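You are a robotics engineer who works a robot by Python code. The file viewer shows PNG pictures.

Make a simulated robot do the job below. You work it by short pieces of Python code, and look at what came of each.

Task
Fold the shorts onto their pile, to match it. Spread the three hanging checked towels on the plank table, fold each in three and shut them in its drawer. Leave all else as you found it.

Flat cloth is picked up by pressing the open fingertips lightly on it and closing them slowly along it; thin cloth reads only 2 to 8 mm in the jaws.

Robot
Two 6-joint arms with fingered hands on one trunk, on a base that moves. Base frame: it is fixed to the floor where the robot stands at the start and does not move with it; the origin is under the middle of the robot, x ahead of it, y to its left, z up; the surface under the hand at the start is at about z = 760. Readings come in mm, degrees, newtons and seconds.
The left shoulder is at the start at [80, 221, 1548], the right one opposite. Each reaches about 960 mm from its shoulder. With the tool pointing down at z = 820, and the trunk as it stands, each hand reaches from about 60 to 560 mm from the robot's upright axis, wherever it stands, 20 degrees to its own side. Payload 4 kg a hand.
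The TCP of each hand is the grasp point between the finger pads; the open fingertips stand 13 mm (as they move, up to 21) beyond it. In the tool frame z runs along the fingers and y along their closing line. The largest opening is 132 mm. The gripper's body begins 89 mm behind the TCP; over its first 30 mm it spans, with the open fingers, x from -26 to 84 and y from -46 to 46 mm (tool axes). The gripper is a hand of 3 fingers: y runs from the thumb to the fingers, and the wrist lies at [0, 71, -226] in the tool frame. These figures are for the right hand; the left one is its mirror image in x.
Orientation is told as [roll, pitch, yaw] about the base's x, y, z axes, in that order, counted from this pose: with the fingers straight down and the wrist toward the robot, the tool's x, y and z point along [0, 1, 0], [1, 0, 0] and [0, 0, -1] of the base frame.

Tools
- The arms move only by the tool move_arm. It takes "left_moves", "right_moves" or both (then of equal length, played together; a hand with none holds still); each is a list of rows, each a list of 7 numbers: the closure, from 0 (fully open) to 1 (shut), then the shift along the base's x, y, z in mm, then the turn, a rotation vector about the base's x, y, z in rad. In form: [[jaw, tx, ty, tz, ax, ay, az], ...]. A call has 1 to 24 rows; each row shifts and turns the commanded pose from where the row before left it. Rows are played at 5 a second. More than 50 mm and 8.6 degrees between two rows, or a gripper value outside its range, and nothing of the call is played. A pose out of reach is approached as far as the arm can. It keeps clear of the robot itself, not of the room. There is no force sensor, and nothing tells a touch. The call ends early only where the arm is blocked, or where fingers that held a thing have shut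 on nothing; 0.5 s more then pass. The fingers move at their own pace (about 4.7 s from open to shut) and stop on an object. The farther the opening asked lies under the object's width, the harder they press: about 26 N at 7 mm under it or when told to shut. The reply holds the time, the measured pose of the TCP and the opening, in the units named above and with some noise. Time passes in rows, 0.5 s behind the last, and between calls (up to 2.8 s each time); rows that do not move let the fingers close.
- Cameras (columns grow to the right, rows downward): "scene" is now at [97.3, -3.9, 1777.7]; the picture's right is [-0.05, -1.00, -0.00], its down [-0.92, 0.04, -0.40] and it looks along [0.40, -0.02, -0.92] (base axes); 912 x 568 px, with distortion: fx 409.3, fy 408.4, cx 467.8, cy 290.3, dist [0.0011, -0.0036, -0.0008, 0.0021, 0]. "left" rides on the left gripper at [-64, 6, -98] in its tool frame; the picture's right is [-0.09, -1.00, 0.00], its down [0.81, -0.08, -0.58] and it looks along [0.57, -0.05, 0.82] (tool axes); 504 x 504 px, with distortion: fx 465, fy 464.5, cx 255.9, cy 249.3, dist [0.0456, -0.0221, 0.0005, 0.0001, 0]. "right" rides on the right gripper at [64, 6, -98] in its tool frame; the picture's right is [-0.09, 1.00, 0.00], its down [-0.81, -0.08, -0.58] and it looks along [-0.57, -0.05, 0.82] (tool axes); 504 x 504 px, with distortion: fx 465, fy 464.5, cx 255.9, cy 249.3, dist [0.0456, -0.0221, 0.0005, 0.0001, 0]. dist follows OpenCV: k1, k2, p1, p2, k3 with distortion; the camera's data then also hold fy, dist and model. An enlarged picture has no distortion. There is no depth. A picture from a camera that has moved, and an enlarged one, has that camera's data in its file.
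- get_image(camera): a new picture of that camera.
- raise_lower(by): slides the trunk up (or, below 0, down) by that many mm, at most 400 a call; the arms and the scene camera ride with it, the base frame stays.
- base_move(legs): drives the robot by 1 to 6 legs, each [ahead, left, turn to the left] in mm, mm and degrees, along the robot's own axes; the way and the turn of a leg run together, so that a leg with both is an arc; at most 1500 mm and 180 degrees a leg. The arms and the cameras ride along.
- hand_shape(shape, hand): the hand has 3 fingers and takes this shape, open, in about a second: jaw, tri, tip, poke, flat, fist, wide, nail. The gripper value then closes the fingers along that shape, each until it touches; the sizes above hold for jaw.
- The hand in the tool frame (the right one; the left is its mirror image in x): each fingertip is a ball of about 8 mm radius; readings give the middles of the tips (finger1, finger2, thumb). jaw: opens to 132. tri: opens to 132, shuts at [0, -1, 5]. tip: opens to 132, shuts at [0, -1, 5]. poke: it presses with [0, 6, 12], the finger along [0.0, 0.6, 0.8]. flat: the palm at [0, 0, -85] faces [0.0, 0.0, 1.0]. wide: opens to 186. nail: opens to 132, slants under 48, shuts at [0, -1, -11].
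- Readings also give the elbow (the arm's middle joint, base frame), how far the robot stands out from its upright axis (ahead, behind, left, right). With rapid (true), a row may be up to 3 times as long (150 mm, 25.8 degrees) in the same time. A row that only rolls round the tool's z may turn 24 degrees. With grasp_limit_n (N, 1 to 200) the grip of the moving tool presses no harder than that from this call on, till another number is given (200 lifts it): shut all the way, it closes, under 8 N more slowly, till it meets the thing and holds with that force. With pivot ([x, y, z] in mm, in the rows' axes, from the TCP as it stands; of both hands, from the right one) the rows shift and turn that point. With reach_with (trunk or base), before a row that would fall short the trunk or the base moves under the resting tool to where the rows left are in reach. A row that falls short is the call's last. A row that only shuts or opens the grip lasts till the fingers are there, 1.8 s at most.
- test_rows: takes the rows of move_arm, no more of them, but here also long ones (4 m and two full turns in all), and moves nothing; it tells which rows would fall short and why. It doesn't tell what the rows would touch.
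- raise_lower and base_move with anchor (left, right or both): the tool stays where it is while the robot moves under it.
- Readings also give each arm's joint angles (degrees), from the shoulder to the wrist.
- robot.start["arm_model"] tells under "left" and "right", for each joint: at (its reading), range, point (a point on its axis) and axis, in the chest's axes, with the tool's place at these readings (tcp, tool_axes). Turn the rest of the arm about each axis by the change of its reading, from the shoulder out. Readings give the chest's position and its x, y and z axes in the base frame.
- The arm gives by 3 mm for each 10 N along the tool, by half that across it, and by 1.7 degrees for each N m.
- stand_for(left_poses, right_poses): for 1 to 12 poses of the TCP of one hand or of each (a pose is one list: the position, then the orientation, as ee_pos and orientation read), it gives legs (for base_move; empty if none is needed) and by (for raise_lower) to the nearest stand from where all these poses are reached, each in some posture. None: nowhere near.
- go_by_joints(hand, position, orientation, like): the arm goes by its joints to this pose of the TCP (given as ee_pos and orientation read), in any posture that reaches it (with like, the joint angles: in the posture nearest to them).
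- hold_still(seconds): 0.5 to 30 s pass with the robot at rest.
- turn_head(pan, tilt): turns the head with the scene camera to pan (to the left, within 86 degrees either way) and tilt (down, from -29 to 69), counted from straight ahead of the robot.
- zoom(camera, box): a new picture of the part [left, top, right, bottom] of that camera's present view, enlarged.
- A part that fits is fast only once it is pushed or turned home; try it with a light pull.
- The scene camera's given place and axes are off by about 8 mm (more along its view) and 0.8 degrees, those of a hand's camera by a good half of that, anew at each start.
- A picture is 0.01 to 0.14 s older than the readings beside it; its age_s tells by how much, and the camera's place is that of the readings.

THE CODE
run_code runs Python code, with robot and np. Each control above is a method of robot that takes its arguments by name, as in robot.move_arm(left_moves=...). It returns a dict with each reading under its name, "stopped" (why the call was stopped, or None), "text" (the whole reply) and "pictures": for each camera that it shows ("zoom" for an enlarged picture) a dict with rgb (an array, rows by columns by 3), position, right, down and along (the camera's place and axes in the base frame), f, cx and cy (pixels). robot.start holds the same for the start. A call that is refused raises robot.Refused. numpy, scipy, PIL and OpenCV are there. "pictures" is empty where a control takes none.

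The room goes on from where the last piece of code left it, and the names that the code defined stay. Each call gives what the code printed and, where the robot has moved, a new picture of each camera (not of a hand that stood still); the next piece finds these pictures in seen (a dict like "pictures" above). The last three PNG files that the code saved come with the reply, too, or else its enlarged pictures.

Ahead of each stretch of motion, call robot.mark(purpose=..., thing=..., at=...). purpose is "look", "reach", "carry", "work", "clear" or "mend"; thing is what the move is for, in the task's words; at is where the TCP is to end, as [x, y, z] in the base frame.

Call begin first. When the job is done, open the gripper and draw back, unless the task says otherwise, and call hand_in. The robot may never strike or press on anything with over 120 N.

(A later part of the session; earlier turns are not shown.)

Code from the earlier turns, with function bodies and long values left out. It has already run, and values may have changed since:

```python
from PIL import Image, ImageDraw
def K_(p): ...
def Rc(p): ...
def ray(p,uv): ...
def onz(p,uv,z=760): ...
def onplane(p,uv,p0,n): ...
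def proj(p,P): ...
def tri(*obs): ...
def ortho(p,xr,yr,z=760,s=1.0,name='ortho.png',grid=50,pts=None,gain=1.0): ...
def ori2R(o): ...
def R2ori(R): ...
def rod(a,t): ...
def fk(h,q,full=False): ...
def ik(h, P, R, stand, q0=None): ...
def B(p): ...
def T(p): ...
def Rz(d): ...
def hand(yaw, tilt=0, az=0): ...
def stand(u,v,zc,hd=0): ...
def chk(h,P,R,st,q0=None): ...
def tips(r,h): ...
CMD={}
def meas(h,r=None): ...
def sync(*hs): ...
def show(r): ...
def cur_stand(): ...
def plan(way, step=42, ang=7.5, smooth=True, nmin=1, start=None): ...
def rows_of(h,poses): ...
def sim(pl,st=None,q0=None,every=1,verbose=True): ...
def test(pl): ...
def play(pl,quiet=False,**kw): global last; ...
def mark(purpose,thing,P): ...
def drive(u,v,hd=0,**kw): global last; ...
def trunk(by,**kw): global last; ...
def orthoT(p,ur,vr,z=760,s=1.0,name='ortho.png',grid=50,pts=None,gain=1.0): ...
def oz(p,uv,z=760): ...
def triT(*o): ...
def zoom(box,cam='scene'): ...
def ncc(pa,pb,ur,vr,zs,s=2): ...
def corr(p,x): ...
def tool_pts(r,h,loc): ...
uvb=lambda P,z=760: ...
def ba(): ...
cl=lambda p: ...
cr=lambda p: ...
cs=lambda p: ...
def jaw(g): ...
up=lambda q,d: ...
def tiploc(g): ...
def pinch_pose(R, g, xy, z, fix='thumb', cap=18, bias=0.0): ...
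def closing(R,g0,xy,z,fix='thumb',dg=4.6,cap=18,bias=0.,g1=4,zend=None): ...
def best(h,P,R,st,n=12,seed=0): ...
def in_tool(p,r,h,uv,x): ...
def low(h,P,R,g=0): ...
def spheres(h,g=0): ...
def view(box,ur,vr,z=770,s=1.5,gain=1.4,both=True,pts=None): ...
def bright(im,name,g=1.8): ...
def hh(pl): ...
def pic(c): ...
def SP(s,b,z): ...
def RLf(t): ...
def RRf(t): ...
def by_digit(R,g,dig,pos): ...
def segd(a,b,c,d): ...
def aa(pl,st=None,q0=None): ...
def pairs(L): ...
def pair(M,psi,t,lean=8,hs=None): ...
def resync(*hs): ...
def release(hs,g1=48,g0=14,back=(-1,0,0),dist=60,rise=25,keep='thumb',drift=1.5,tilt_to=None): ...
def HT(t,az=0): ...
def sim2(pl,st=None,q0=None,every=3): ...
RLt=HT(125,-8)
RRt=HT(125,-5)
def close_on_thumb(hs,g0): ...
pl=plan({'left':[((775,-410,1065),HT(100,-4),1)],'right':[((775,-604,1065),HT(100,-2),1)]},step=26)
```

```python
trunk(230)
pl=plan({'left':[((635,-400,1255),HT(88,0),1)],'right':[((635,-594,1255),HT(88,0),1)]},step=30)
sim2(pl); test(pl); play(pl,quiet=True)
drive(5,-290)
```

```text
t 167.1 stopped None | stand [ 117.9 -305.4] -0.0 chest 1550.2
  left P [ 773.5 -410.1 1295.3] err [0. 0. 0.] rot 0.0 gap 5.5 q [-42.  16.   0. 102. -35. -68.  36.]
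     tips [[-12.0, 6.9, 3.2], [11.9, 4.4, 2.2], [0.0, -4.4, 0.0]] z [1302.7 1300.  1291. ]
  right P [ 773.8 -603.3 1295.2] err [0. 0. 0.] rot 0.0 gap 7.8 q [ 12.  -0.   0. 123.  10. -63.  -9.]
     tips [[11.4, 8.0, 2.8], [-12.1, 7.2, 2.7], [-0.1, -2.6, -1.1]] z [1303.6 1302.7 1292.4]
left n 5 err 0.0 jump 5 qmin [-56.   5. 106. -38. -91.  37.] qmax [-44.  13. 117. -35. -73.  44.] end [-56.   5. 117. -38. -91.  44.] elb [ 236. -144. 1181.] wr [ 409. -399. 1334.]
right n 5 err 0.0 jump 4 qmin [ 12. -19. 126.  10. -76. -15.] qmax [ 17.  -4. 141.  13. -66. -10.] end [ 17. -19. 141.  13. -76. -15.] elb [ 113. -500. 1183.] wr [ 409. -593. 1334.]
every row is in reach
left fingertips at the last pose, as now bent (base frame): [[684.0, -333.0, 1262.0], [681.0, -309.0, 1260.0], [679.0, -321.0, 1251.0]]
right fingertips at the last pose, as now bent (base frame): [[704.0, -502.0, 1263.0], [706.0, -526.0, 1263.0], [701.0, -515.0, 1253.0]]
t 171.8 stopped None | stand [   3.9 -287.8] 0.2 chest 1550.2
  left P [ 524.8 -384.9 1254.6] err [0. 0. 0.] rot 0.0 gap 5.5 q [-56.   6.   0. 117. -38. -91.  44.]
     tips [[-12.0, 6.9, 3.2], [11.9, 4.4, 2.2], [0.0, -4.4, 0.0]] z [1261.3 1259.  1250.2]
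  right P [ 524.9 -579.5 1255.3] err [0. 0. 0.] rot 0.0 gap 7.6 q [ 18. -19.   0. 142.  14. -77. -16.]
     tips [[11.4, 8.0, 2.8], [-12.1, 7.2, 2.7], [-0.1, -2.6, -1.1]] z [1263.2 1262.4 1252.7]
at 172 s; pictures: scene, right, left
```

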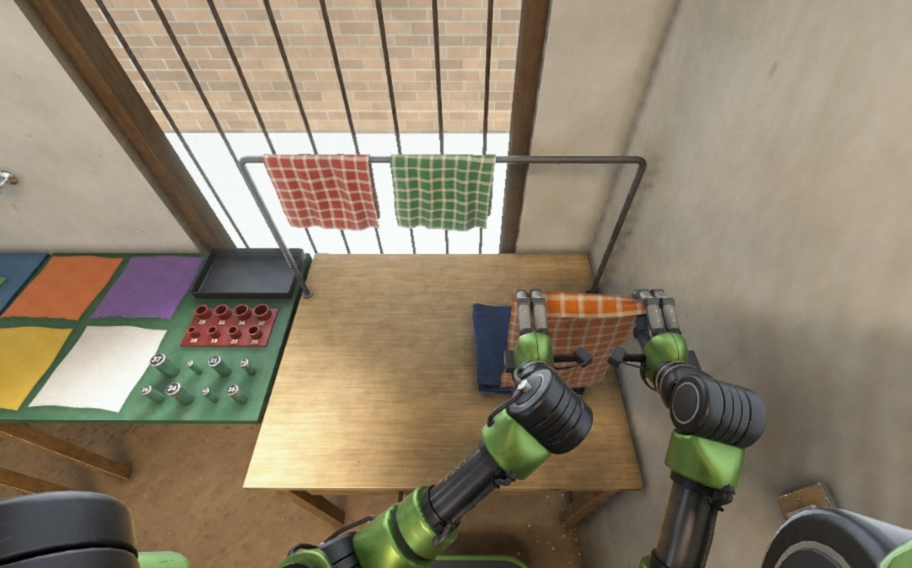

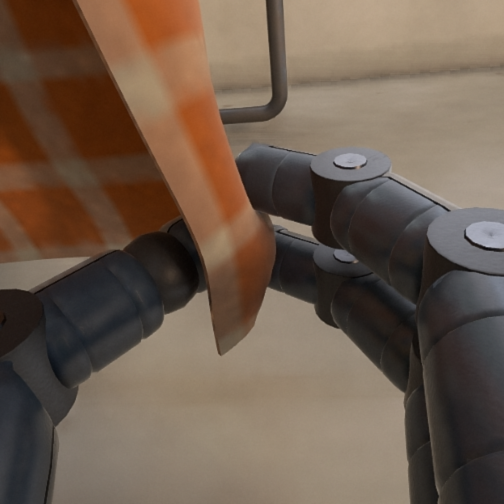

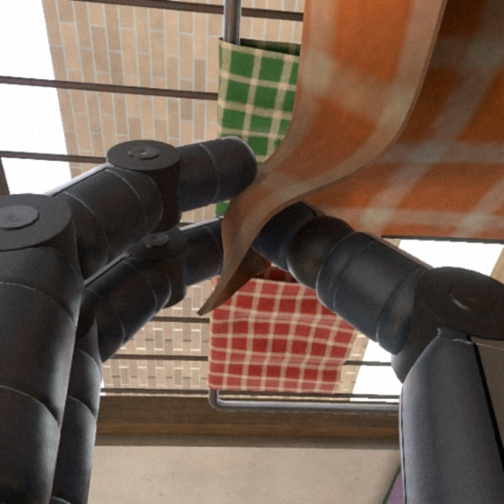

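```python
def lane(vc,u,z,t,hs=97,j=1): return {'left':((u,vc+hs,z),HT(t),j),'right':((u,vc-hs,z),HT(t),j)}
def lanes(vc,L,hs=97): 
    ws=[lane(vc,*x,hs=hs) for x in L]; return {h:[w[h] for w in ws] for h in('left','right')}
VC=-150
mark('carry','orange checked towel',(395,VC+97,790))
last=robot.turn_head(pan=0,tilt=62)
drive(105,-150)
pl=plan({'left':[((720,-120,1225),HT(80),1),((785,VC+97,1180),HT(72),1)],'right':[((720,-314,1225),HT(80),1),((785,VC-97,1180),HT(72),1)]},step=30)
sim2(pl); test(pl); play(pl)
```

```text
t 174.9 stopped None | stand [ 108.8 -150.4] -0.0 chest 1550.2
  left P [ 626.5 -247.6 1255. ] err [0. 0. 0.] rot 0.0 gap 5.5 q [-56.   6.   0. 117. -38. -91.  44.]
     tips [[-12.0, 6.9, 3.2], [11.9, 4.4, 2.2], [0.0, -4.4, 0.0]] z [1261.8 1259.3 1250.6]
  right P [ 625.8 -442.3 1256.1] err [0. 0. 0.] rot 0.0 gap 7.6 q [ 18. -19.   0. 142.  14. -77. -16.]
     tips [[11.4, 8.0, 2.8], [-12.1, 7.2, 2.7], [-0.1, -2.6, -1.1]] z [1264.  1263.2 1253.5]
left n 9 err 0.0 jump 5 qmin [-51.   3. 108. -35. -90.  15.] qmax [-17.  10. 121.  -9. -88.  41.] end [-17.  10. 108.  -9. -88.  15.] elb [ 284.   41. 1188.] wr [ 589.  -52. 1317.]
right n 9 err 0.0 jump 6 qmin [-17. -16. 108.  -9. -87.  -9.] qmax [ 11.  10. 140.   8. -78.  15.] end [-17.  10. 108.  -9. -87.  15.] elb [ 284. -340. 1188.] wr [ 589. -246. 1317.]
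every row is in reach
left fingertips at the last pose, as now bent (base frame): [[792.0, 27.0, 1186.0], [789.0, 51.0, 1184.0], [785.0, 38.0, 1176.0]]
right fingertips at the last pose, as now bent (base frame): [[812.0, -142.0, 1186.0], [814.0, -166.0, 1186.0], [806.0, -155.0, 1177.0]]
t 178.3 stopped None | stand [ 108.7 -150.5] -0.0 chest 1550.2
  left P [ 785.5  -55.6 1179.4] err [ 0.5 -2.6 -0.6] rot 0.2 gap 5.5 q [-17.  10.   0. 109.  -9. -88.  15.]
     tips [[-12.0, 6.9, 3.2], [11.9, 4.4, 2.2], [0.0, -4.4, 0.0]] z [1185.  1182.9 1175.2]
  right P [ 785.  -249.6 1179.2] err [ 0.  -2.6 -0.8] rot 0.3 gap 7.0 q [-17.  10.   0. 109.  -9. -87.  15.]
     tips [[11.4, 8.0, 2.8], [-12.1, 7.2, 2.7], [-0.1, -2.6, -1.1]] z [1186.  1185.2 1177.1]
at 178 s; pictures: scene, right, left
```

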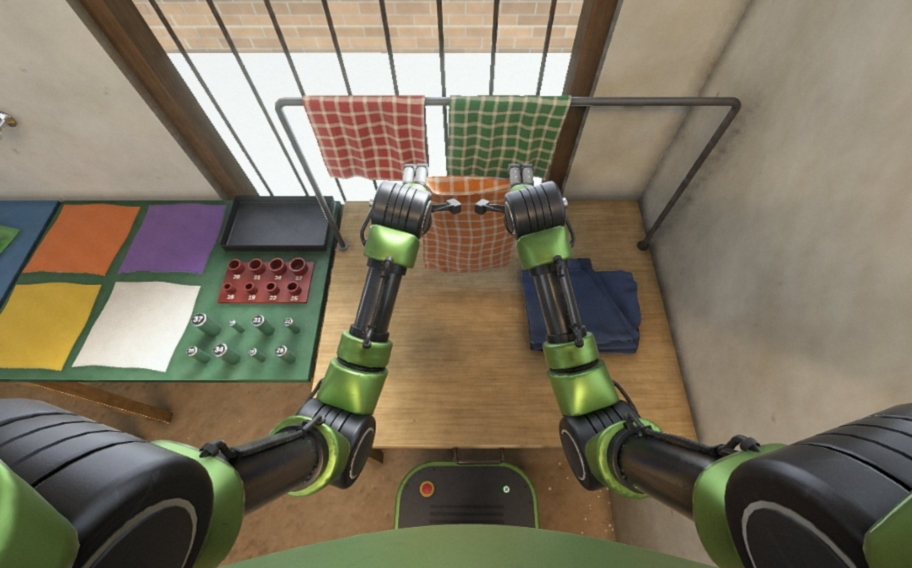

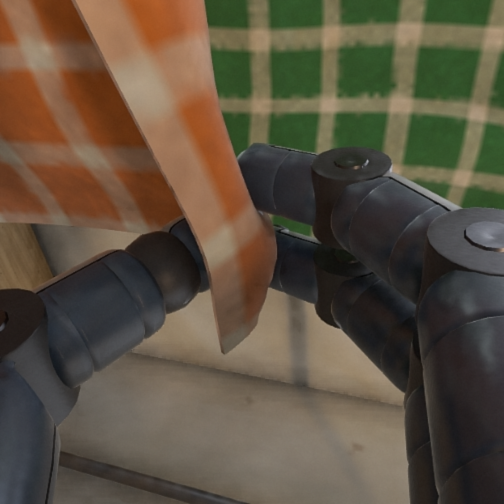

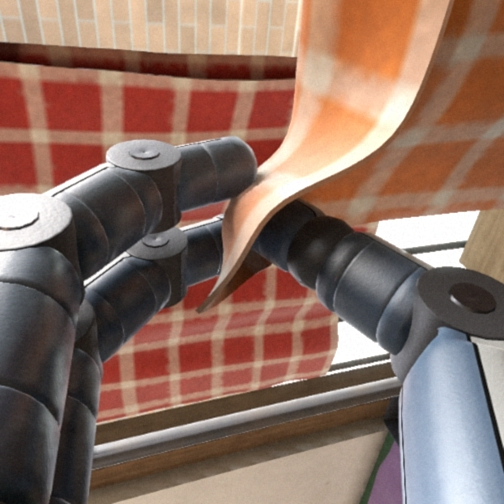

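```python
resync()
pl=plan(lanes(VC-2,[(762,1140,70),(590,965,58),(440,822,47),(400,790,45)]),step=36)
sim2(pl); print([low(h,*pl[h][-1][:2],g=6) for h in pl]); test(pl)
```

```text
left n 16 err 0.0 jump 6 qmin [-51. -25.  87.  -9. -85.  16.] qmax [-18.   7. 108.  -4. -59.  53.] end [-51. -25.  87.  -4. -59.  53.] elb [ 108.  167. 1194.] wr [ 287.  -54. 1000.]
right n 16 err 0.0 jump 6 qmin [-51. -25.  87.  -9. -85.  16.] qmax [-18.   7. 108.  -4. -59.  53.] end [-51. -25.  87.  -4. -59.  53.] elb [ 107. -466. 1195.] wr [ 287. -248.  999.]
[(np.int64(0), array([396., -55., 785.]), np.float64(776.6)), (np.int64(0), array([ 396., -249.,  785.]), np.float64(776.6))]
every row is in reach
left fingertips at the last pose, as now bent (base frame): [[411.0, -18.0, 793.0], [407.0, 6.0, 792.0], [400.0, -7.0, 788.0]]
right fingertips at the last pose, as now bent (base frame): [[431.0, -187.0, 794.0], [434.0, -211.0, 793.0], [423.0, -200.0, 789.0]]
at 181 s; pictures: scene
```

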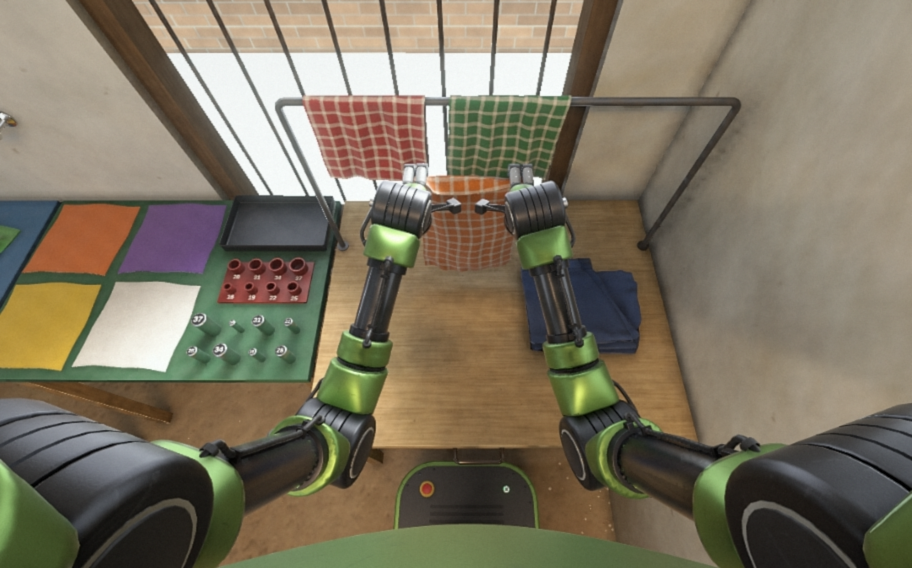

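```python
pl=plan(lanes(VC-2,[(762,1140,70),(590,965,58),(440,818,47),(398,781,45)]),step=36)
print([low(h,*pl[h][-1][:2],g=6) for h in pl])
play(pl)
def viewT(ur,vr,z=763,s=1.6,gain=1.0,pts=None,both=False):
    p=robot.get_image(camera='scene')['pictures']['scene']
    uv=proj(cs(p),[B([u,v,z]) for u in ur for v in vr]); lo=np.maximum(uv.min(0)-4,0); hi=np.minimum(uv.max(0)+4,[912,568])
    w=max(hi[0]-lo[0],(hi[1]-lo[1])*1.6); c=(lo+hi)/2; hgt=w/1.6
    c[0]=np.clip(c[0],w/2,912-w/2); c[1]=np.clip(c[1],hgt/2,568-hgt/2)
    return view([c[0]-w/2,c[1]-hgt/2,c[0]+w/2,c[1]+hgt/2],ur,vr,z=z,s=s,gain=gain,both=both,pts=pts)
Zc=viewT((320,850),(-330,30))
```

```text
[(np.int64(0), array([394., -55., 776.]), np.float64(767.6)), (np.int64(0), array([ 394., -249.,  776.]), np.float64(767.6))]
t 184.4 stopped None | stand [ 108.7 -150.5] -0.0 chest 1550.2
  left P [397.4 -54.8 782. ] err [-0.6  0.2  1. ] rot 0.2 gap 5.5 q [-51. -24.   0.  85.  -5. -57.  54.]
     tips [[-12.0, 6.9, 3.2], [11.9, 4.4, 2.2], [0.4, -3.5, -0.4]] z [784.7 783.5 779.8]
  right P [ 396.8 -249.1  781.4] err [-1.2 -0.1  0.4] rot 0.2 gap 6.7 q [-51. -24.   0.  85.  -5. -57.  54.]
     tips [[11.4, 8.0, 2.8], [-12.1, 7.2, 2.7], [-0.1, -2.0, -1.1]] z [785.1 784.5 780.8]
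at 184 s; pictures: scene, right, left, o1.png
```

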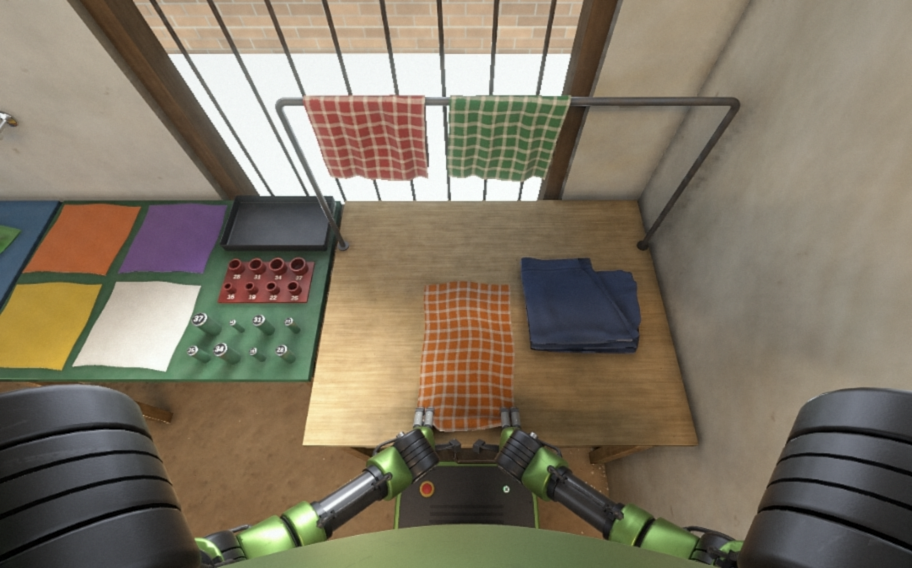

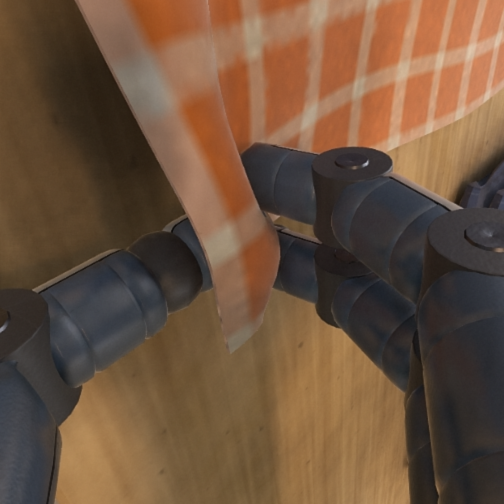

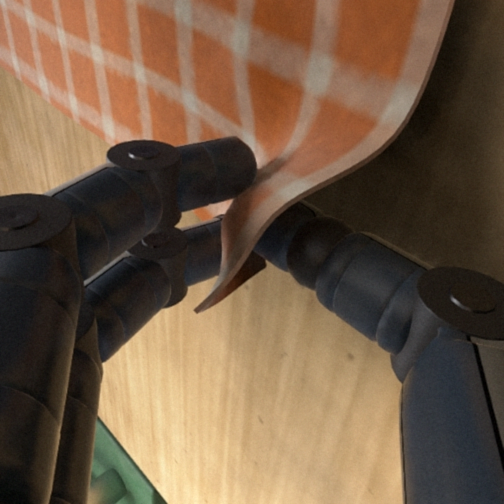

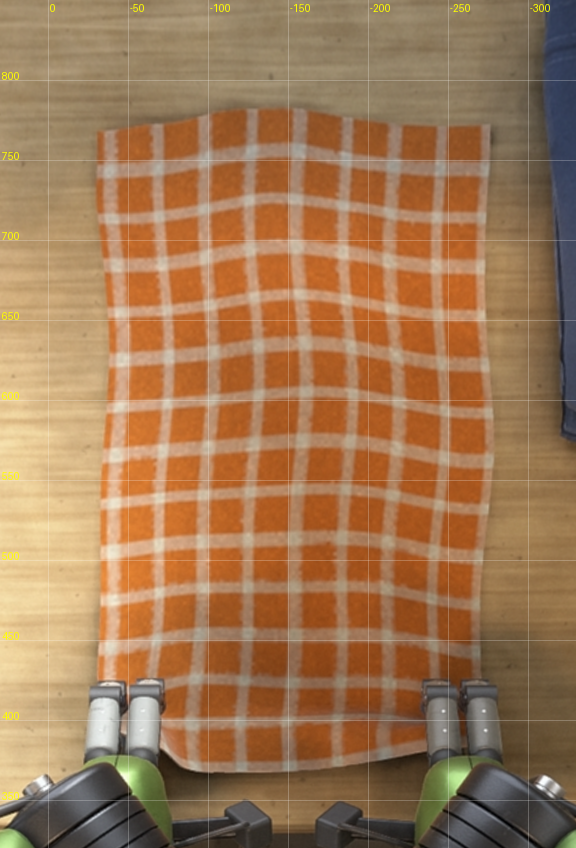

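```python
pl=release(['left','right'],g1=44,g0=5,dist=32,rise=6,drift=1.5)
print([min([low(h,p,r,132*(1-j)) for p,r,j in pl[h]],key=lambda x:x[2]) for h in pl]); test(pl)
mark('clear','orange checked towel',pl['left'][-1][0])
play(pl)
Zc=viewT((320,850),(-330,30))
```

```text
[(np.int64(0), array([383., -55., 775.]), np.float64(766.5)), (np.int64(0), array([ 383., -249.,  775.]), np.float64(766.5))]
every row is in reach
left fingertips at the last pose, as now bent (base frame): [[380.0, -22.0, 803.0], [376.0, 2.0, 802.0], [369.0, -11.0, 798.0]]
right fingertips at the last pose, as now bent (base frame): [[400.0, -191.0, 803.0], [402.0, -215.0, 803.0], [392.0, -204.0, 799.0]]
t 186.8 stopped None | stand [ 108.7 -150.5] -0.0 chest 1550.2
  left P [368.1 -54.7 800.5] err [0.2 0.3 1.1] rot 0.2 gap 43.3 q [-60. -28.   0.  91.  -5. -60.  63.]
     tips [[-11.8, 30.0, 4.5], [11.7, 30.3, 5.8], [-0.8, -31.0, 4.8]] z [818.6 817.8 775.2]
  right P [ 367.2 -248.7  800.6] err [-0.7  0.3  1.2] rot 0.2 gap 43.1 q [-60. -28.   0.  91.  -5. -60.  63.]
     tips [[12.3, 29.5, 5.7], [-12.1, 30.1, 5.7], [-0.5, -31.5, 4.2]] z [817.5 817.8 775.4]
at 187 s; pictures: scene, right, left, o1.png
```

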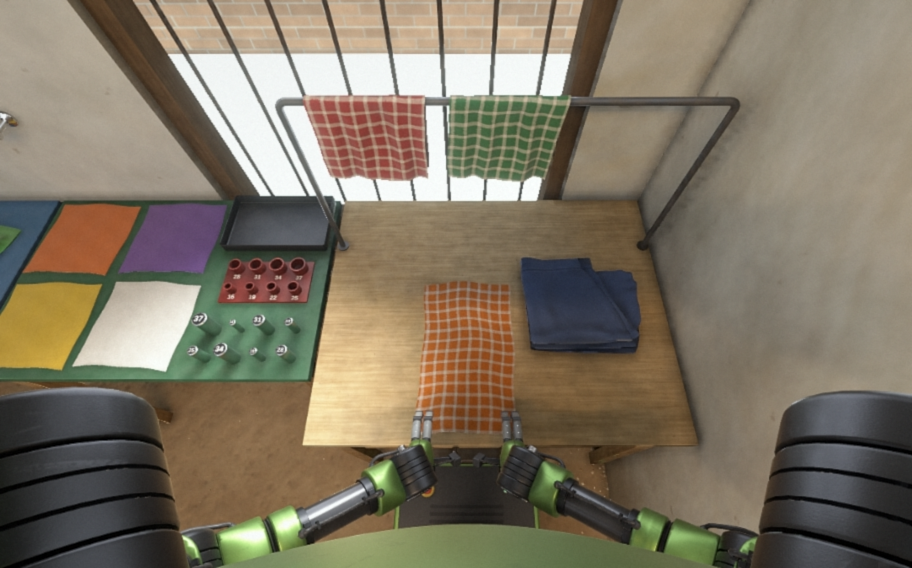

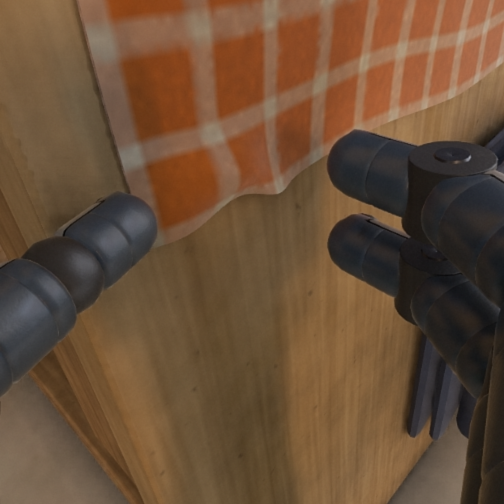

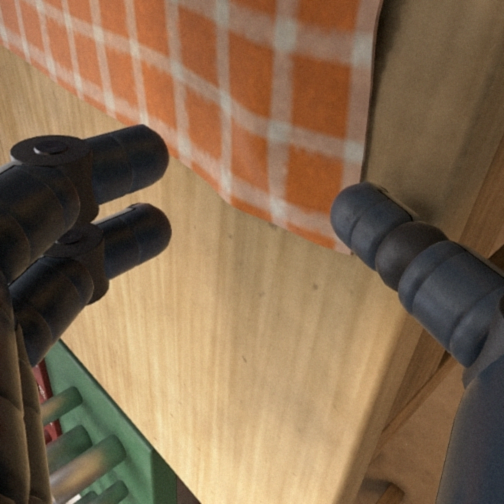

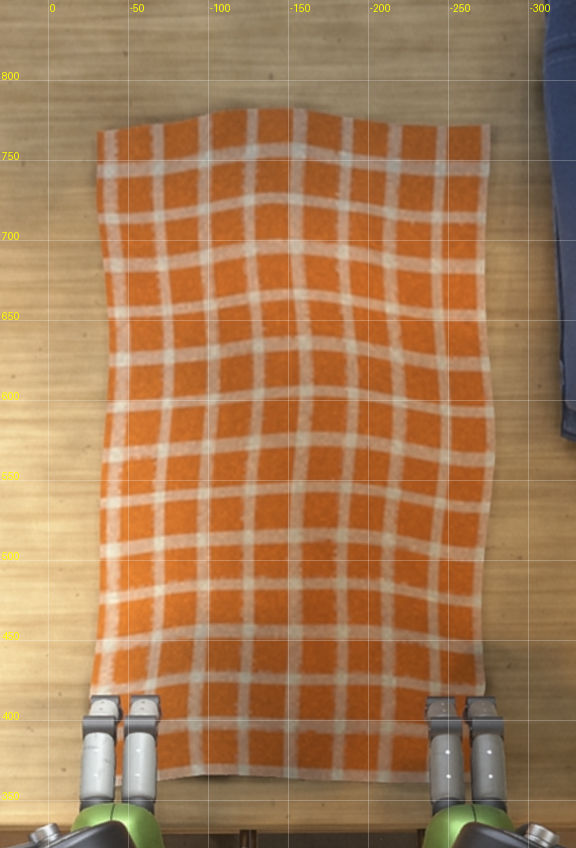

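```python
Pl=pic('left');Pr=pic('right')
print('near edge L',oz(Pl,(366,140),764),oz(Pl,(350,253),764),'R',oz(Pr,(125,185),764),oz(Pr,(160,245),764))
R0_=hand(0,0)
fL=(404,-49); fR=(404,-252)
aL=pinch_pose(R0_,36,fL,760.5,fix='fingers',bias=1.5); aR=pinch_pose(R0_,36,fR,760.5,fix='fingers',bias=1.5)
pl=plan({'left':[by_digit(HT(20),38,'thumb',(351,-51,778)),up(aL,6),aL],'right':[by_digit(HT(20),38,'thumb',(351,-251,778)),up(aR,6),aR]},step=8)
sim2(pl); test(pl)
mark('reach','orange checked towel',aL[0])
play(pl)
V6={h:pic(h) for h in('left','right')}
play({'left':closing(R0_,36,fL,760.5,fix='fingers',bias=1.5,zend=759,cap=10),'right':closing(R0_,36,fR,760.5,fix='fingers',bias=1.5,zend=759,cap=10)})
Image.fromarray(np.hstack([V6['right']['rgb'],V6['left']['rgb']])).save('o1.png')
```

```text
near edge L [360.2 -70.  764. ] [356.  -32.2 764. ] R [ 356.1 -244.3  764. ] [ 362.  -268.4  764. ]
left n 7 err 0.0 jump 9 qmin [ -52.  -27.   76.    2. -100.   24.] qmax [-26.  -9.  92.  15. -66.  51.] end [ -26.   -9.   76.   15. -100.   24.] elb [ 164.   81. 1174.] wr [ 433.  -48. 1002.]
right n 7 err 0.0 jump 9 qmin [ -52.  -27.   75.    2. -100.   24.] qmax [-26.  -9.  92.  16. -66.  51.] end [ -26.   -9.   75.   16. -100.   24.] elb [ 165. -381. 1174.] wr [ 433. -251. 1002.]
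every row is in reach
left fingertips at the last pose, as now bent (base frame): [[412.0, -12.0, 770.0], [410.0, 12.0, 769.0], [350.0, -8.0, 768.0]]
right fingertips at the last pose, as now bent (base frame): [[433.0, -190.0, 769.0], [436.0, -214.0, 770.0], [374.0, -209.0, 768.0]]
t 188.8 stopped None | stand [ 108.7 -150.5] -0.0 chest 1550.4
  left P [377.9 -49.4 775.8] err [-0.1 -0.4  2.8] rot 0.4 gap 35.1 q [ -25.   -9.    0.   76.   15. -101.   23.]
     tips [[-11.7, 26.1, 5.3], [11.8, 25.7, 5.1], [-0.6, -26.1, 3.7]] z [771.8 771.9 770.8]
  right P [ 377.1 -251.6  775.1] err [-0.9  0.4  2.1] rot 0.2 gap 37.2 q [ -26.   -9.    0.   76.   16. -100.   24.]
     tips [[11.7, 26.7, 4.9], [-12.2, 25.9, 5.6], [-0.3, -26.9, 4.5]] z [771.6 770.8 769.2]
t 191.4 stopped None | stand [ 108.7 -150.5] -0.0 chest 1550.2
  left P [393.7 -49.  772.6] err [ 0.1 -0.   1.1] rot 0.2 gap 2.3 q [-26. -10.   0.  77.  14. -96.  24.]
     tips [[-11.7, 3.1, 1.9], [11.2, 3.4, 1.6], [0.6, 2.0, -2.0]] z [771.2 771.5 774.9]
  right P [ 392.7 -251.6  773. ] err [-0.9  0.4  1.5] rot 0.1 gap 7.0 q [-26. -10.   0.  77.  14. -96.  24.]
     tips [[11.8, 6.4, 3.2], [-11.9, 5.3, 2.7], [-0.7, -3.7, -1.2]] z [770.7 771.  773.7]
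at 191 s; pictures: scene, right, left, o1.png
```

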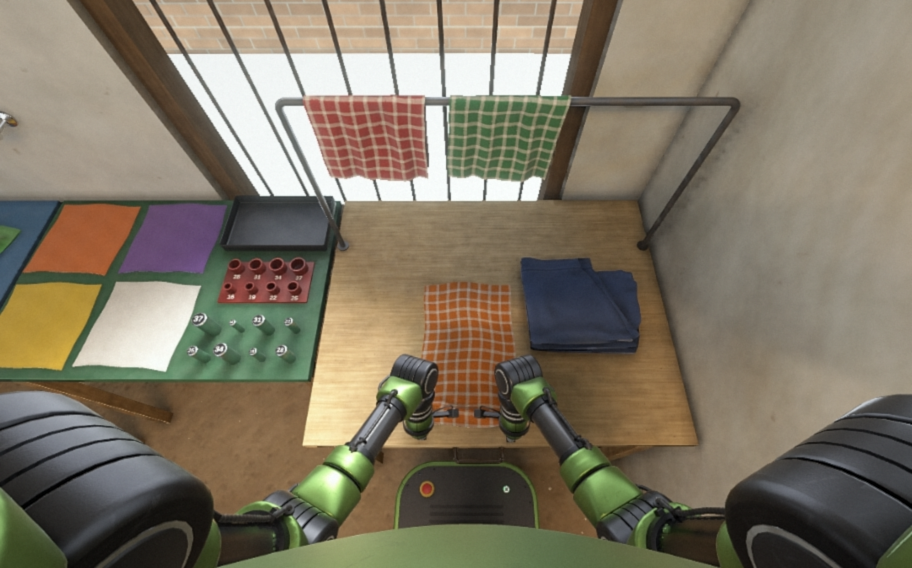

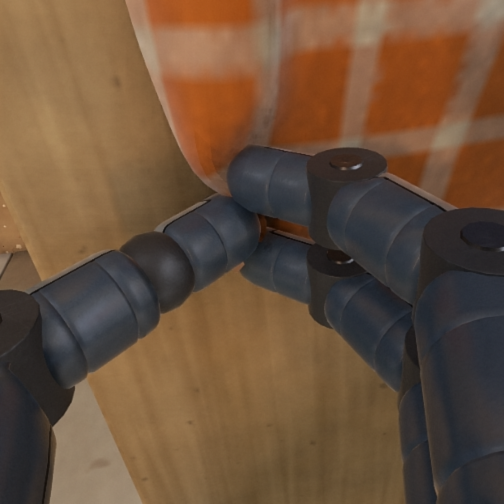

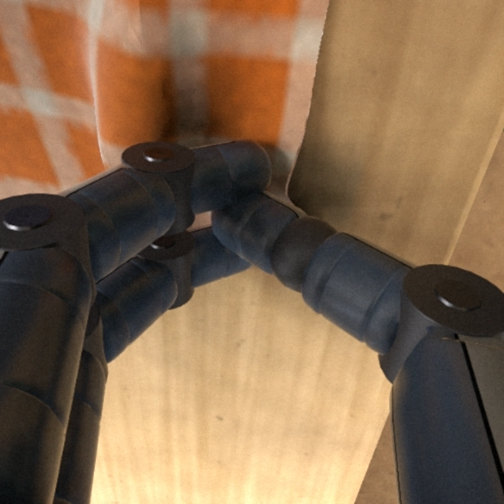

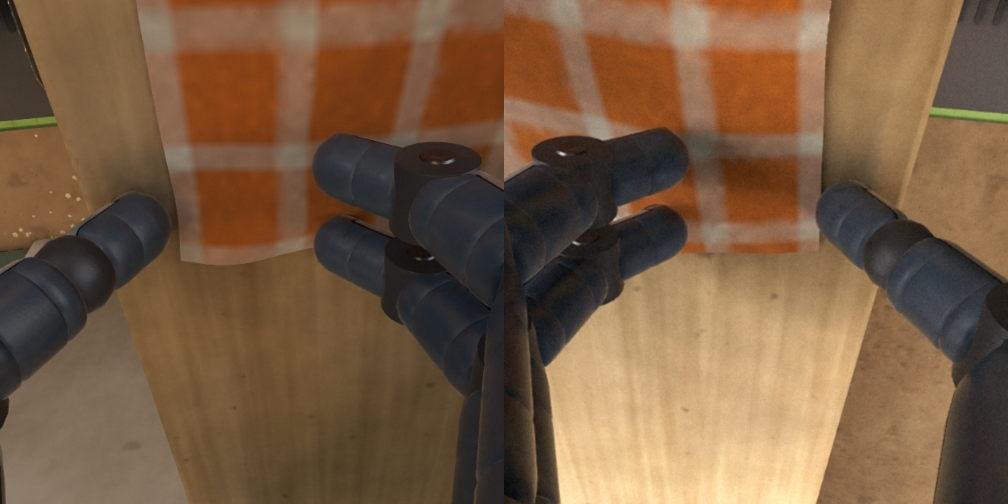

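```python
Pl=pic('left');Pr=pic('right')
print('table edge',oz(Pl,(450,250),762),oz(Pl,(383,430),762),oz(Pr,(35,255),762),oz(Pr,(140,490),762))
def span(h,v,f,zf,t,zt):
    # fingers' middle at (f,v,zf), thumb at (t,v,zt)
    sep=np.hypot(f-t,zf-zt); g=max(sep-16.8,0); w=tiploc(g); d=w[:2].mean(0)-w[2]
    tl=np.degrees(np.arctan2(zf-zt,f-t)+np.arctan2(d[2],d[1]))
    return by_digit(HT(tl),g,'fingers',(f,v,zf))
vL,vR=-52,-250
e=CMD['left']; r_=CMD['right']
pl={}
for h,v in(('left',vL),('right',vR)):
    e=CMD[h]; a=span(h,v,398,790,320,778)
    p=plan({h:[a]},nmin=10,start={h:(e[0]+[0,0,9],e[1],1)})[h]
    pl[h]=[(e[0]+[0,0,3],e[1],jaw(9)),(e[0]+[0,0,9],e[1],jaw(14))]+[(q[0],q[1],jaw(min(132*(1-a[2]),14+5.5*(i+1)))) for i,q in enumerate(p)]
mark('mend','orange checked towel',pl['left'][-1][0])
test(pl); play(pl)
Zc=viewT((310,850),(-330,30))
```

```text
table edge [336.9 -40.  762. ] [335.1  47.2 762. ] [ 335.8 -259.   762. ] [ 336.3 -382.1  762. ]
every row is in reach
left fingertips at the last pose, as now bent (base frame): [[367.0, -20.0, 788.0], [364.0, 3.0, 788.0], [363.0, -9.0, 792.0]]
right fingertips at the last pose, as now bent (base frame): [[390.0, -193.0, 788.0], [392.0, -217.0, 787.0], [381.0, -206.0, 790.0]]
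t 194.3 stopped None | stand [ 108.7 -150.5] -0.0 chest 1550.2
  left P [358.8 -51.4 789.8] err [0.  0.6 1.3] rot 0.2 gap 61.6 q [-31. -17.   0.  86.  15. -96.  29.]
     tips [[-11.6, 39.1, 5.0], [11.0, 39.3, 5.4], [0.3, -40.1, 4.6]] z [791.5 791.1 778.5]
  right P [ 357.6 -249.4  789.8] err [-1.2  0.6  1.3] rot 0.1 gap 61.0 q [-31. -17.   0.  86.  15. -96.  29.]
     tips [[12.3, 39.4, 5.2], [-12.6, 38.3, 5.8], [-0.3, -39.7, 4.9]] z [791.3 790.5 778.3]
at 194 s; pictures: scene, right, left, o1.png
```

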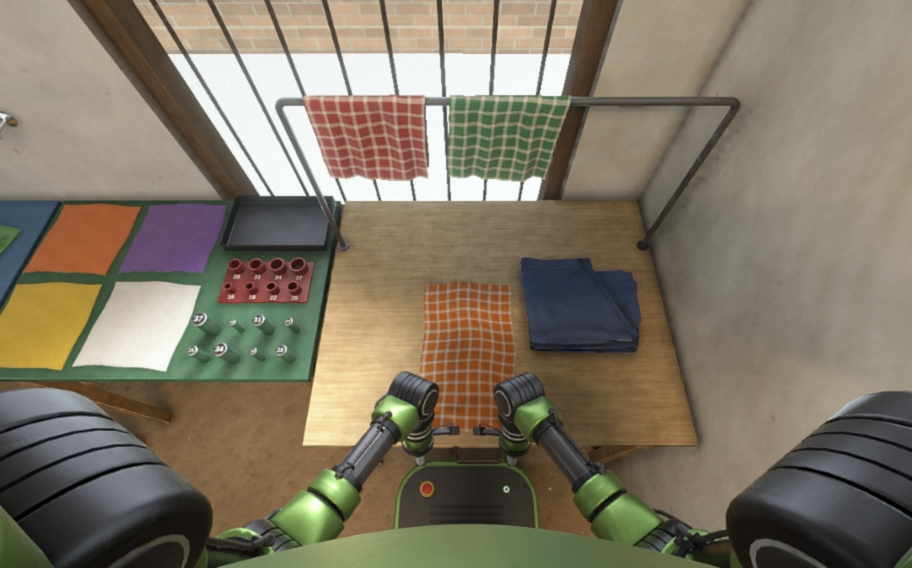

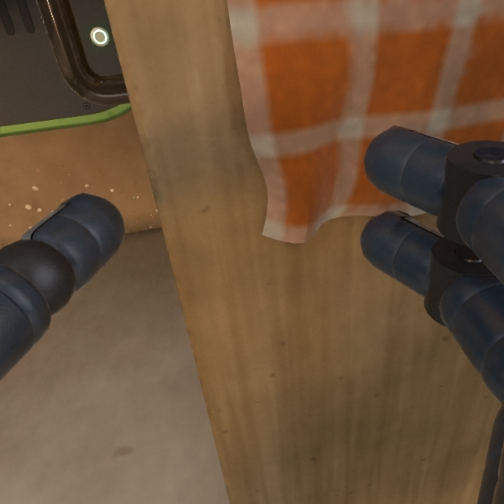

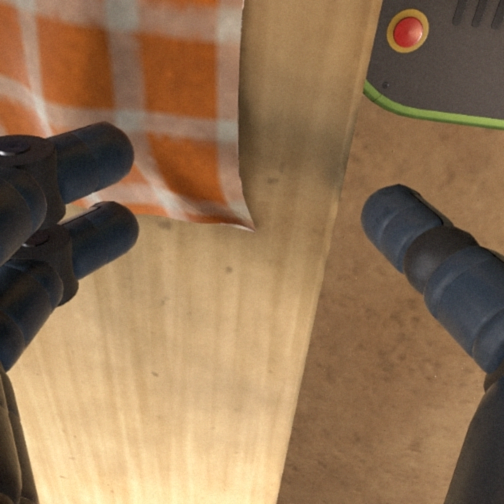

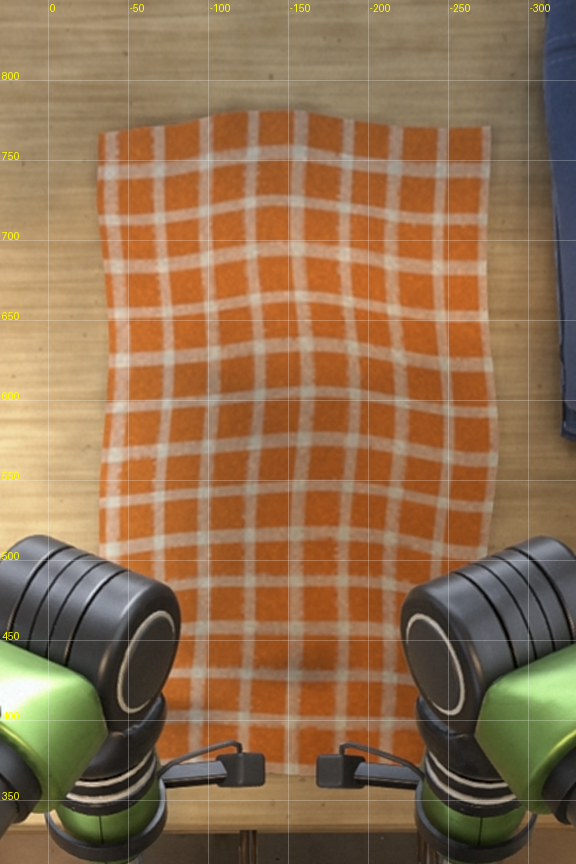

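```python
Pl=pic('left');Pr=pic('right')
print('corners',oz(Pl,(254,231),765),oz(Pl,(240,160),765),oz(Pl,(150,215),765),'|',oz(Pr,(263,235),766),oz(Pr,(258,170),766),oz(Pr,(360,215),765))
TE=336.
def rim_slide(vs,f0,zf=769.3):
    pl={}
    for h,v in vs.items():
        fs=np.arange(f0,TE-5,-5.2); fs=np.linspace(f0,TE-2,len(fs))
        zt=np.interp(fs,[TE-2,TE+6,TE+16,TE+62],[753,746,743,750])
        pl[h]=[span(h,v,f,zf,TE-13,z) for f,z in zip(fs,zt)]
    return pl
vs={'left':-58,'right':-243}
sl=rim_slide(vs,398)
for q in sl['left']: print(q[0].round(),round(132*(1-q[2])),round(np.degrees(np.arccos(-q[1][2,2]))),end=' | ')
p0=plan({h:[up(sl[h][0],7),sl[h][0]] for h in sl},step=9)
pl={h:p0[h]+sl[h][1:] for h in sl}
print(hh(pl)); sim2(pl); test(pl)
```

```text
corners [361.3 -29.4 765. ] [367.9 -54.4 765. ] [398.  -28.8 765. ] | [ 365.6 -270.1  766. ] [ 366.  -247.1  766. ] [ 398.5 -269.4  765. ]
[360. -58. 764.] 61 15 | [357. -58. 764.] 56 17 | [354. -58. 763.] 51 19 | [351. -58. 763.] 46 21 | [349. -58. 762.] 41 24 | [346. -58. 762.] 37 27 | [343. -58. 761.] 33 31 | [340. -58. 761.] 28 35 | [337. -58. 760.] 25 41 | [334. -58. 760.] 20 46 | [331. -58. 761.] 16 51 | [328. -58. 762.] 10 55 | [325. -58. 764.] 3 60 | 15
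left n 15 err 0.0 jump 13 qmin [-101.  -26.   72.  -24.  -91.   31.] qmax [-33. -17.  85.  15. -53. 116.] end [-101.  -22.   72.  -24.  -56.  116.] elb [ 206.  175. 1189.] wr [162. -57. 938.]
right n 15 err 0.0 jump 13 qmin [-101.  -25.   71.  -24.  -91.   31.] qmax [-34. -17.  85.  15. -53. 115.] end [-101.  -22.   71.  -24.  -56.  115.] elb [ 205. -473. 1189.] wr [ 161. -242.  938.]
every row is in reach
left fingertips at the last pose, as now bent (base frame): [[354.0, -28.0, 796.0], [352.0, -4.0, 796.0], [313.0, -21.0, 728.0]]
right fingertips at the last pose, as now bent (base frame): [[372.0, -188.0, 796.0], [376.0, -211.0, 796.0], [335.0, -204.0, 729.0]]
at 194 s; pictures: scene
```

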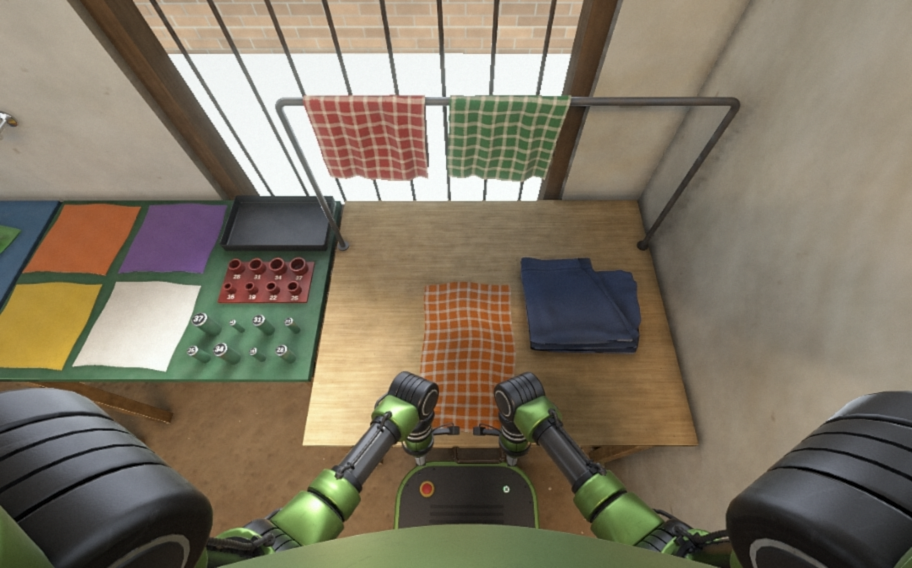

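```python
def rim_slide(vs,f0,zf=769.3):
    pl={}
    for h,v in vs.items():
        fs=np.linspace(f0,TE-1,int(np.ceil((f0-TE+1)/5.2))+1)
        zt=np.interp(fs,[TE-1,TE+6,TE+16,TE+62],[756.5,749,744,750])
        pl[h]=[span(h,v,f,zf,TE-14,z) for f,z in zip(fs,zt)]
    return pl
vs={'left':-55,'right':-246}
sl=rim_slide(vs,398)
p0=plan({h:[up(sl[h][0],7),sl[h][0]] for h in sl},step=9)
pl={h:p0[h]+sl[h][1:-2] for h in sl}
mark('reach','orange checked towel',sl['left'][-1][0])
play(pl)
```

```text
t 197.7 stopped None | stand [ 108.7 -150.5] -0.0 chest 1550.2
  left P [330.3 -54.6 763.2] err [-0.2  0.4  1.2] rot 0.2 gap 15.6 q [-77. -26.   0.  81.  -8. -54.  81.]
     tips [[-12.0, 12.5, 2.8], [12.3, 12.1, 2.9], [0.4, -9.9, 1.3]] z [770.2 770.  755.2]
  right P [ 329.3 -245.6  763.4] err [-1.2  0.4  1.4] rot 0.3 gap 12.9 q [-78. -26.   0.  81.  -8. -54.  82.]
     tips [[12.5, 11.3, 3.2], [-12.2, 10.9, 4.0], [-0.1, -9.2, 1.0]] z [769.3 768.6 756.1]
at 198 s; pictures: scene, right, left
```

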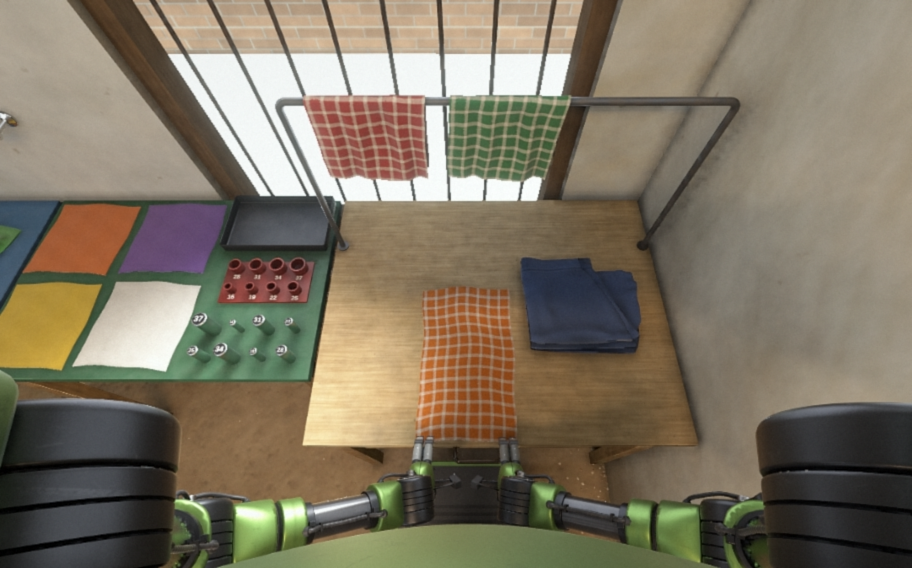

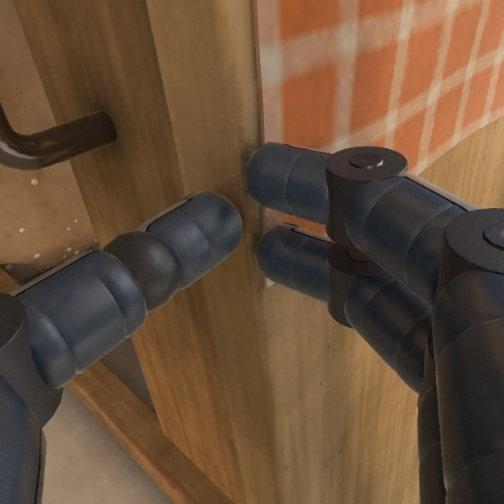

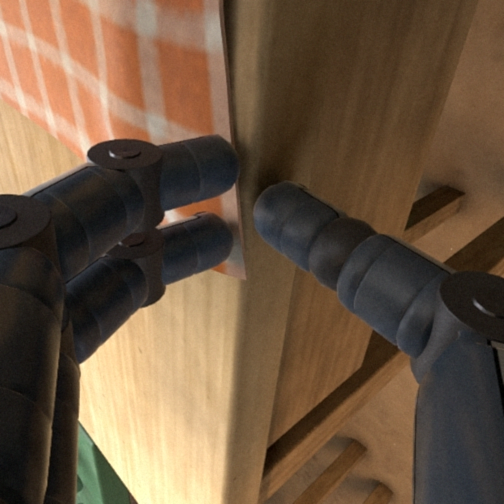

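```python
Zc=viewT((310,850),(-330,30))
Pl=pic('left');Pr=pic('right')
print('edge',oz(Pl,(245,278),763),oz(Pl,(232,130),763),oz(Pr,(270,287),763),oz(Pr,(262,100),763))
print([T(t) for t in tips(last,'left')])
bright(zoom([150,100,350,300],'left')['rgb'],'o2.png',1.5); bright(zoom([160,110,360,310],'right')['rgb'],'o3.png',1.5)
```

```text
edge [330.8 -31.7 763. ] [340.4 -74.4 763. ] [ 337.1 -272.6  763. ] [ 339.8 -217.5  763. ]
[array([341. , -66.6, 770.2]), array([340.8, -42.3, 770. ]), array([324.4, -54.2, 755.2])]
at 198 s; pictures: o1.png, o2.png, o3.png
```

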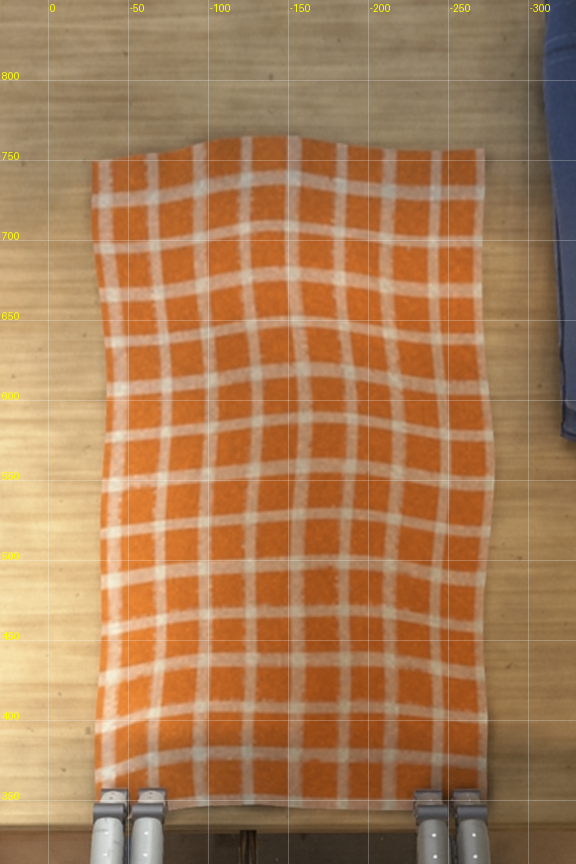

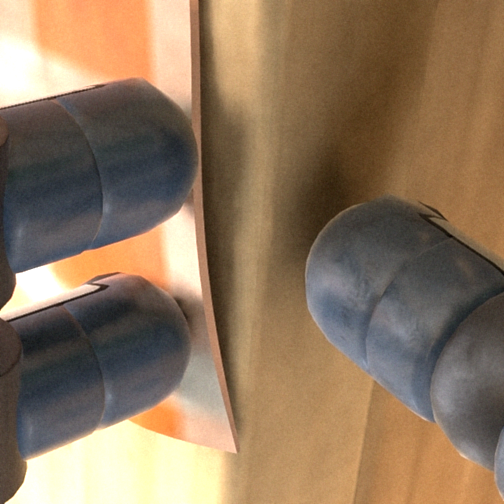

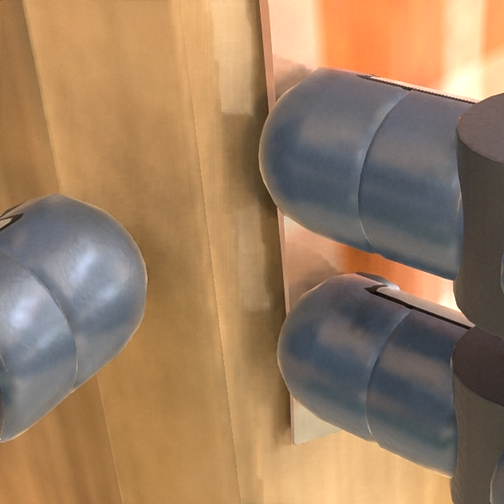

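```python
OFF={'left':np.array([0,0.5,1.3]),'right':np.array([-1.1,0.5,1.3])}
for h in OFF: CMD[h]=(CMD[h][0]+OFF[h],CMD[h][1])
sl=rim_slide(vs,371,zf=767.6)
pl={}
for h,v in vs.items():
    e=CMD[h]
    pl[h]=[span(h,v,342,776,321,757),span(h,v,348,779,321,756),span(h,v,354,779,321,755),span(h,v,360,779,321,754),span(h,v,366,778,321,753),span(h,v,371,776,321,752),span(h,v,371,772,322,749),sl[h][0]]
mark('mend','orange checked towel',sl['left'][-1][0])
play(pl); V6={h:pic(h) for h in('left','right')}
play({h:sl[h][1:4] for h in sl})
V7={h:pic(h) for h in('left','right')}
Image.fromarray(np.vstack([np.hstack([V['right']['rgb'][40:380],V['left']['rgb'][40:380]]) for V in(V6,V7)])).save('o1.png')
```

```text
t 200.2 stopped None | stand [ 108.7 -150.5] -0.0 chest 1550.3
  left P [344.4 -55.1 762.6] err [-0.8 -0.1  1.2] rot 0.3 gap 37.8 q [-45. -22.   0.  85.  11. -74.  40.]
     tips [[-11.9, 26.2, 5.0], [11.8, 26.8, 5.5], [0.3, -28.0, 3.6]] z [769.1 768.9 747.5]
  right P [ 344.4 -245.6  762.4] err [-0.8  0.4  1. ] rot 0.2 gap 37.2 q [-45. -22.   0.  85.  11. -73.  41.]
     tips [[12.0, 27.0, 4.6], [-12.6, 27.0, 5.1], [0.4, -27.7, 4.0]] z [769.7 769.2 747.1]
t 201.5 stopped None | stand [ 108.7 -150.5] -0.0 chest 1550.2
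  left P [336.2 -55.4 760.6] err [-0.4 -0.4  0.6] rot 0.2 gap 23.9 q [-60. -26.   0.  84.   3. -60.  59.]
     tips [[-12.1, 19.7, 5.4], [12.7, 21.8, 5.0], [0.3, -17.9, 2.6]] z [768.1 769.6 747.8]
  right P [ 336.5 -244.7  760.7] err [-0.1  1.3  0.7] rot 0.3 gap 23.8 q [-61. -25.   0.  84.   4. -60.  59.]
     tips [[12.0, 19.6, 5.3], [-11.7, 20.0, 4.6], [0.4, -16.7, 3.6]] z [768.2 768.9 747.8]
at 202 s; pictures: scene, right, left, o1.png
```

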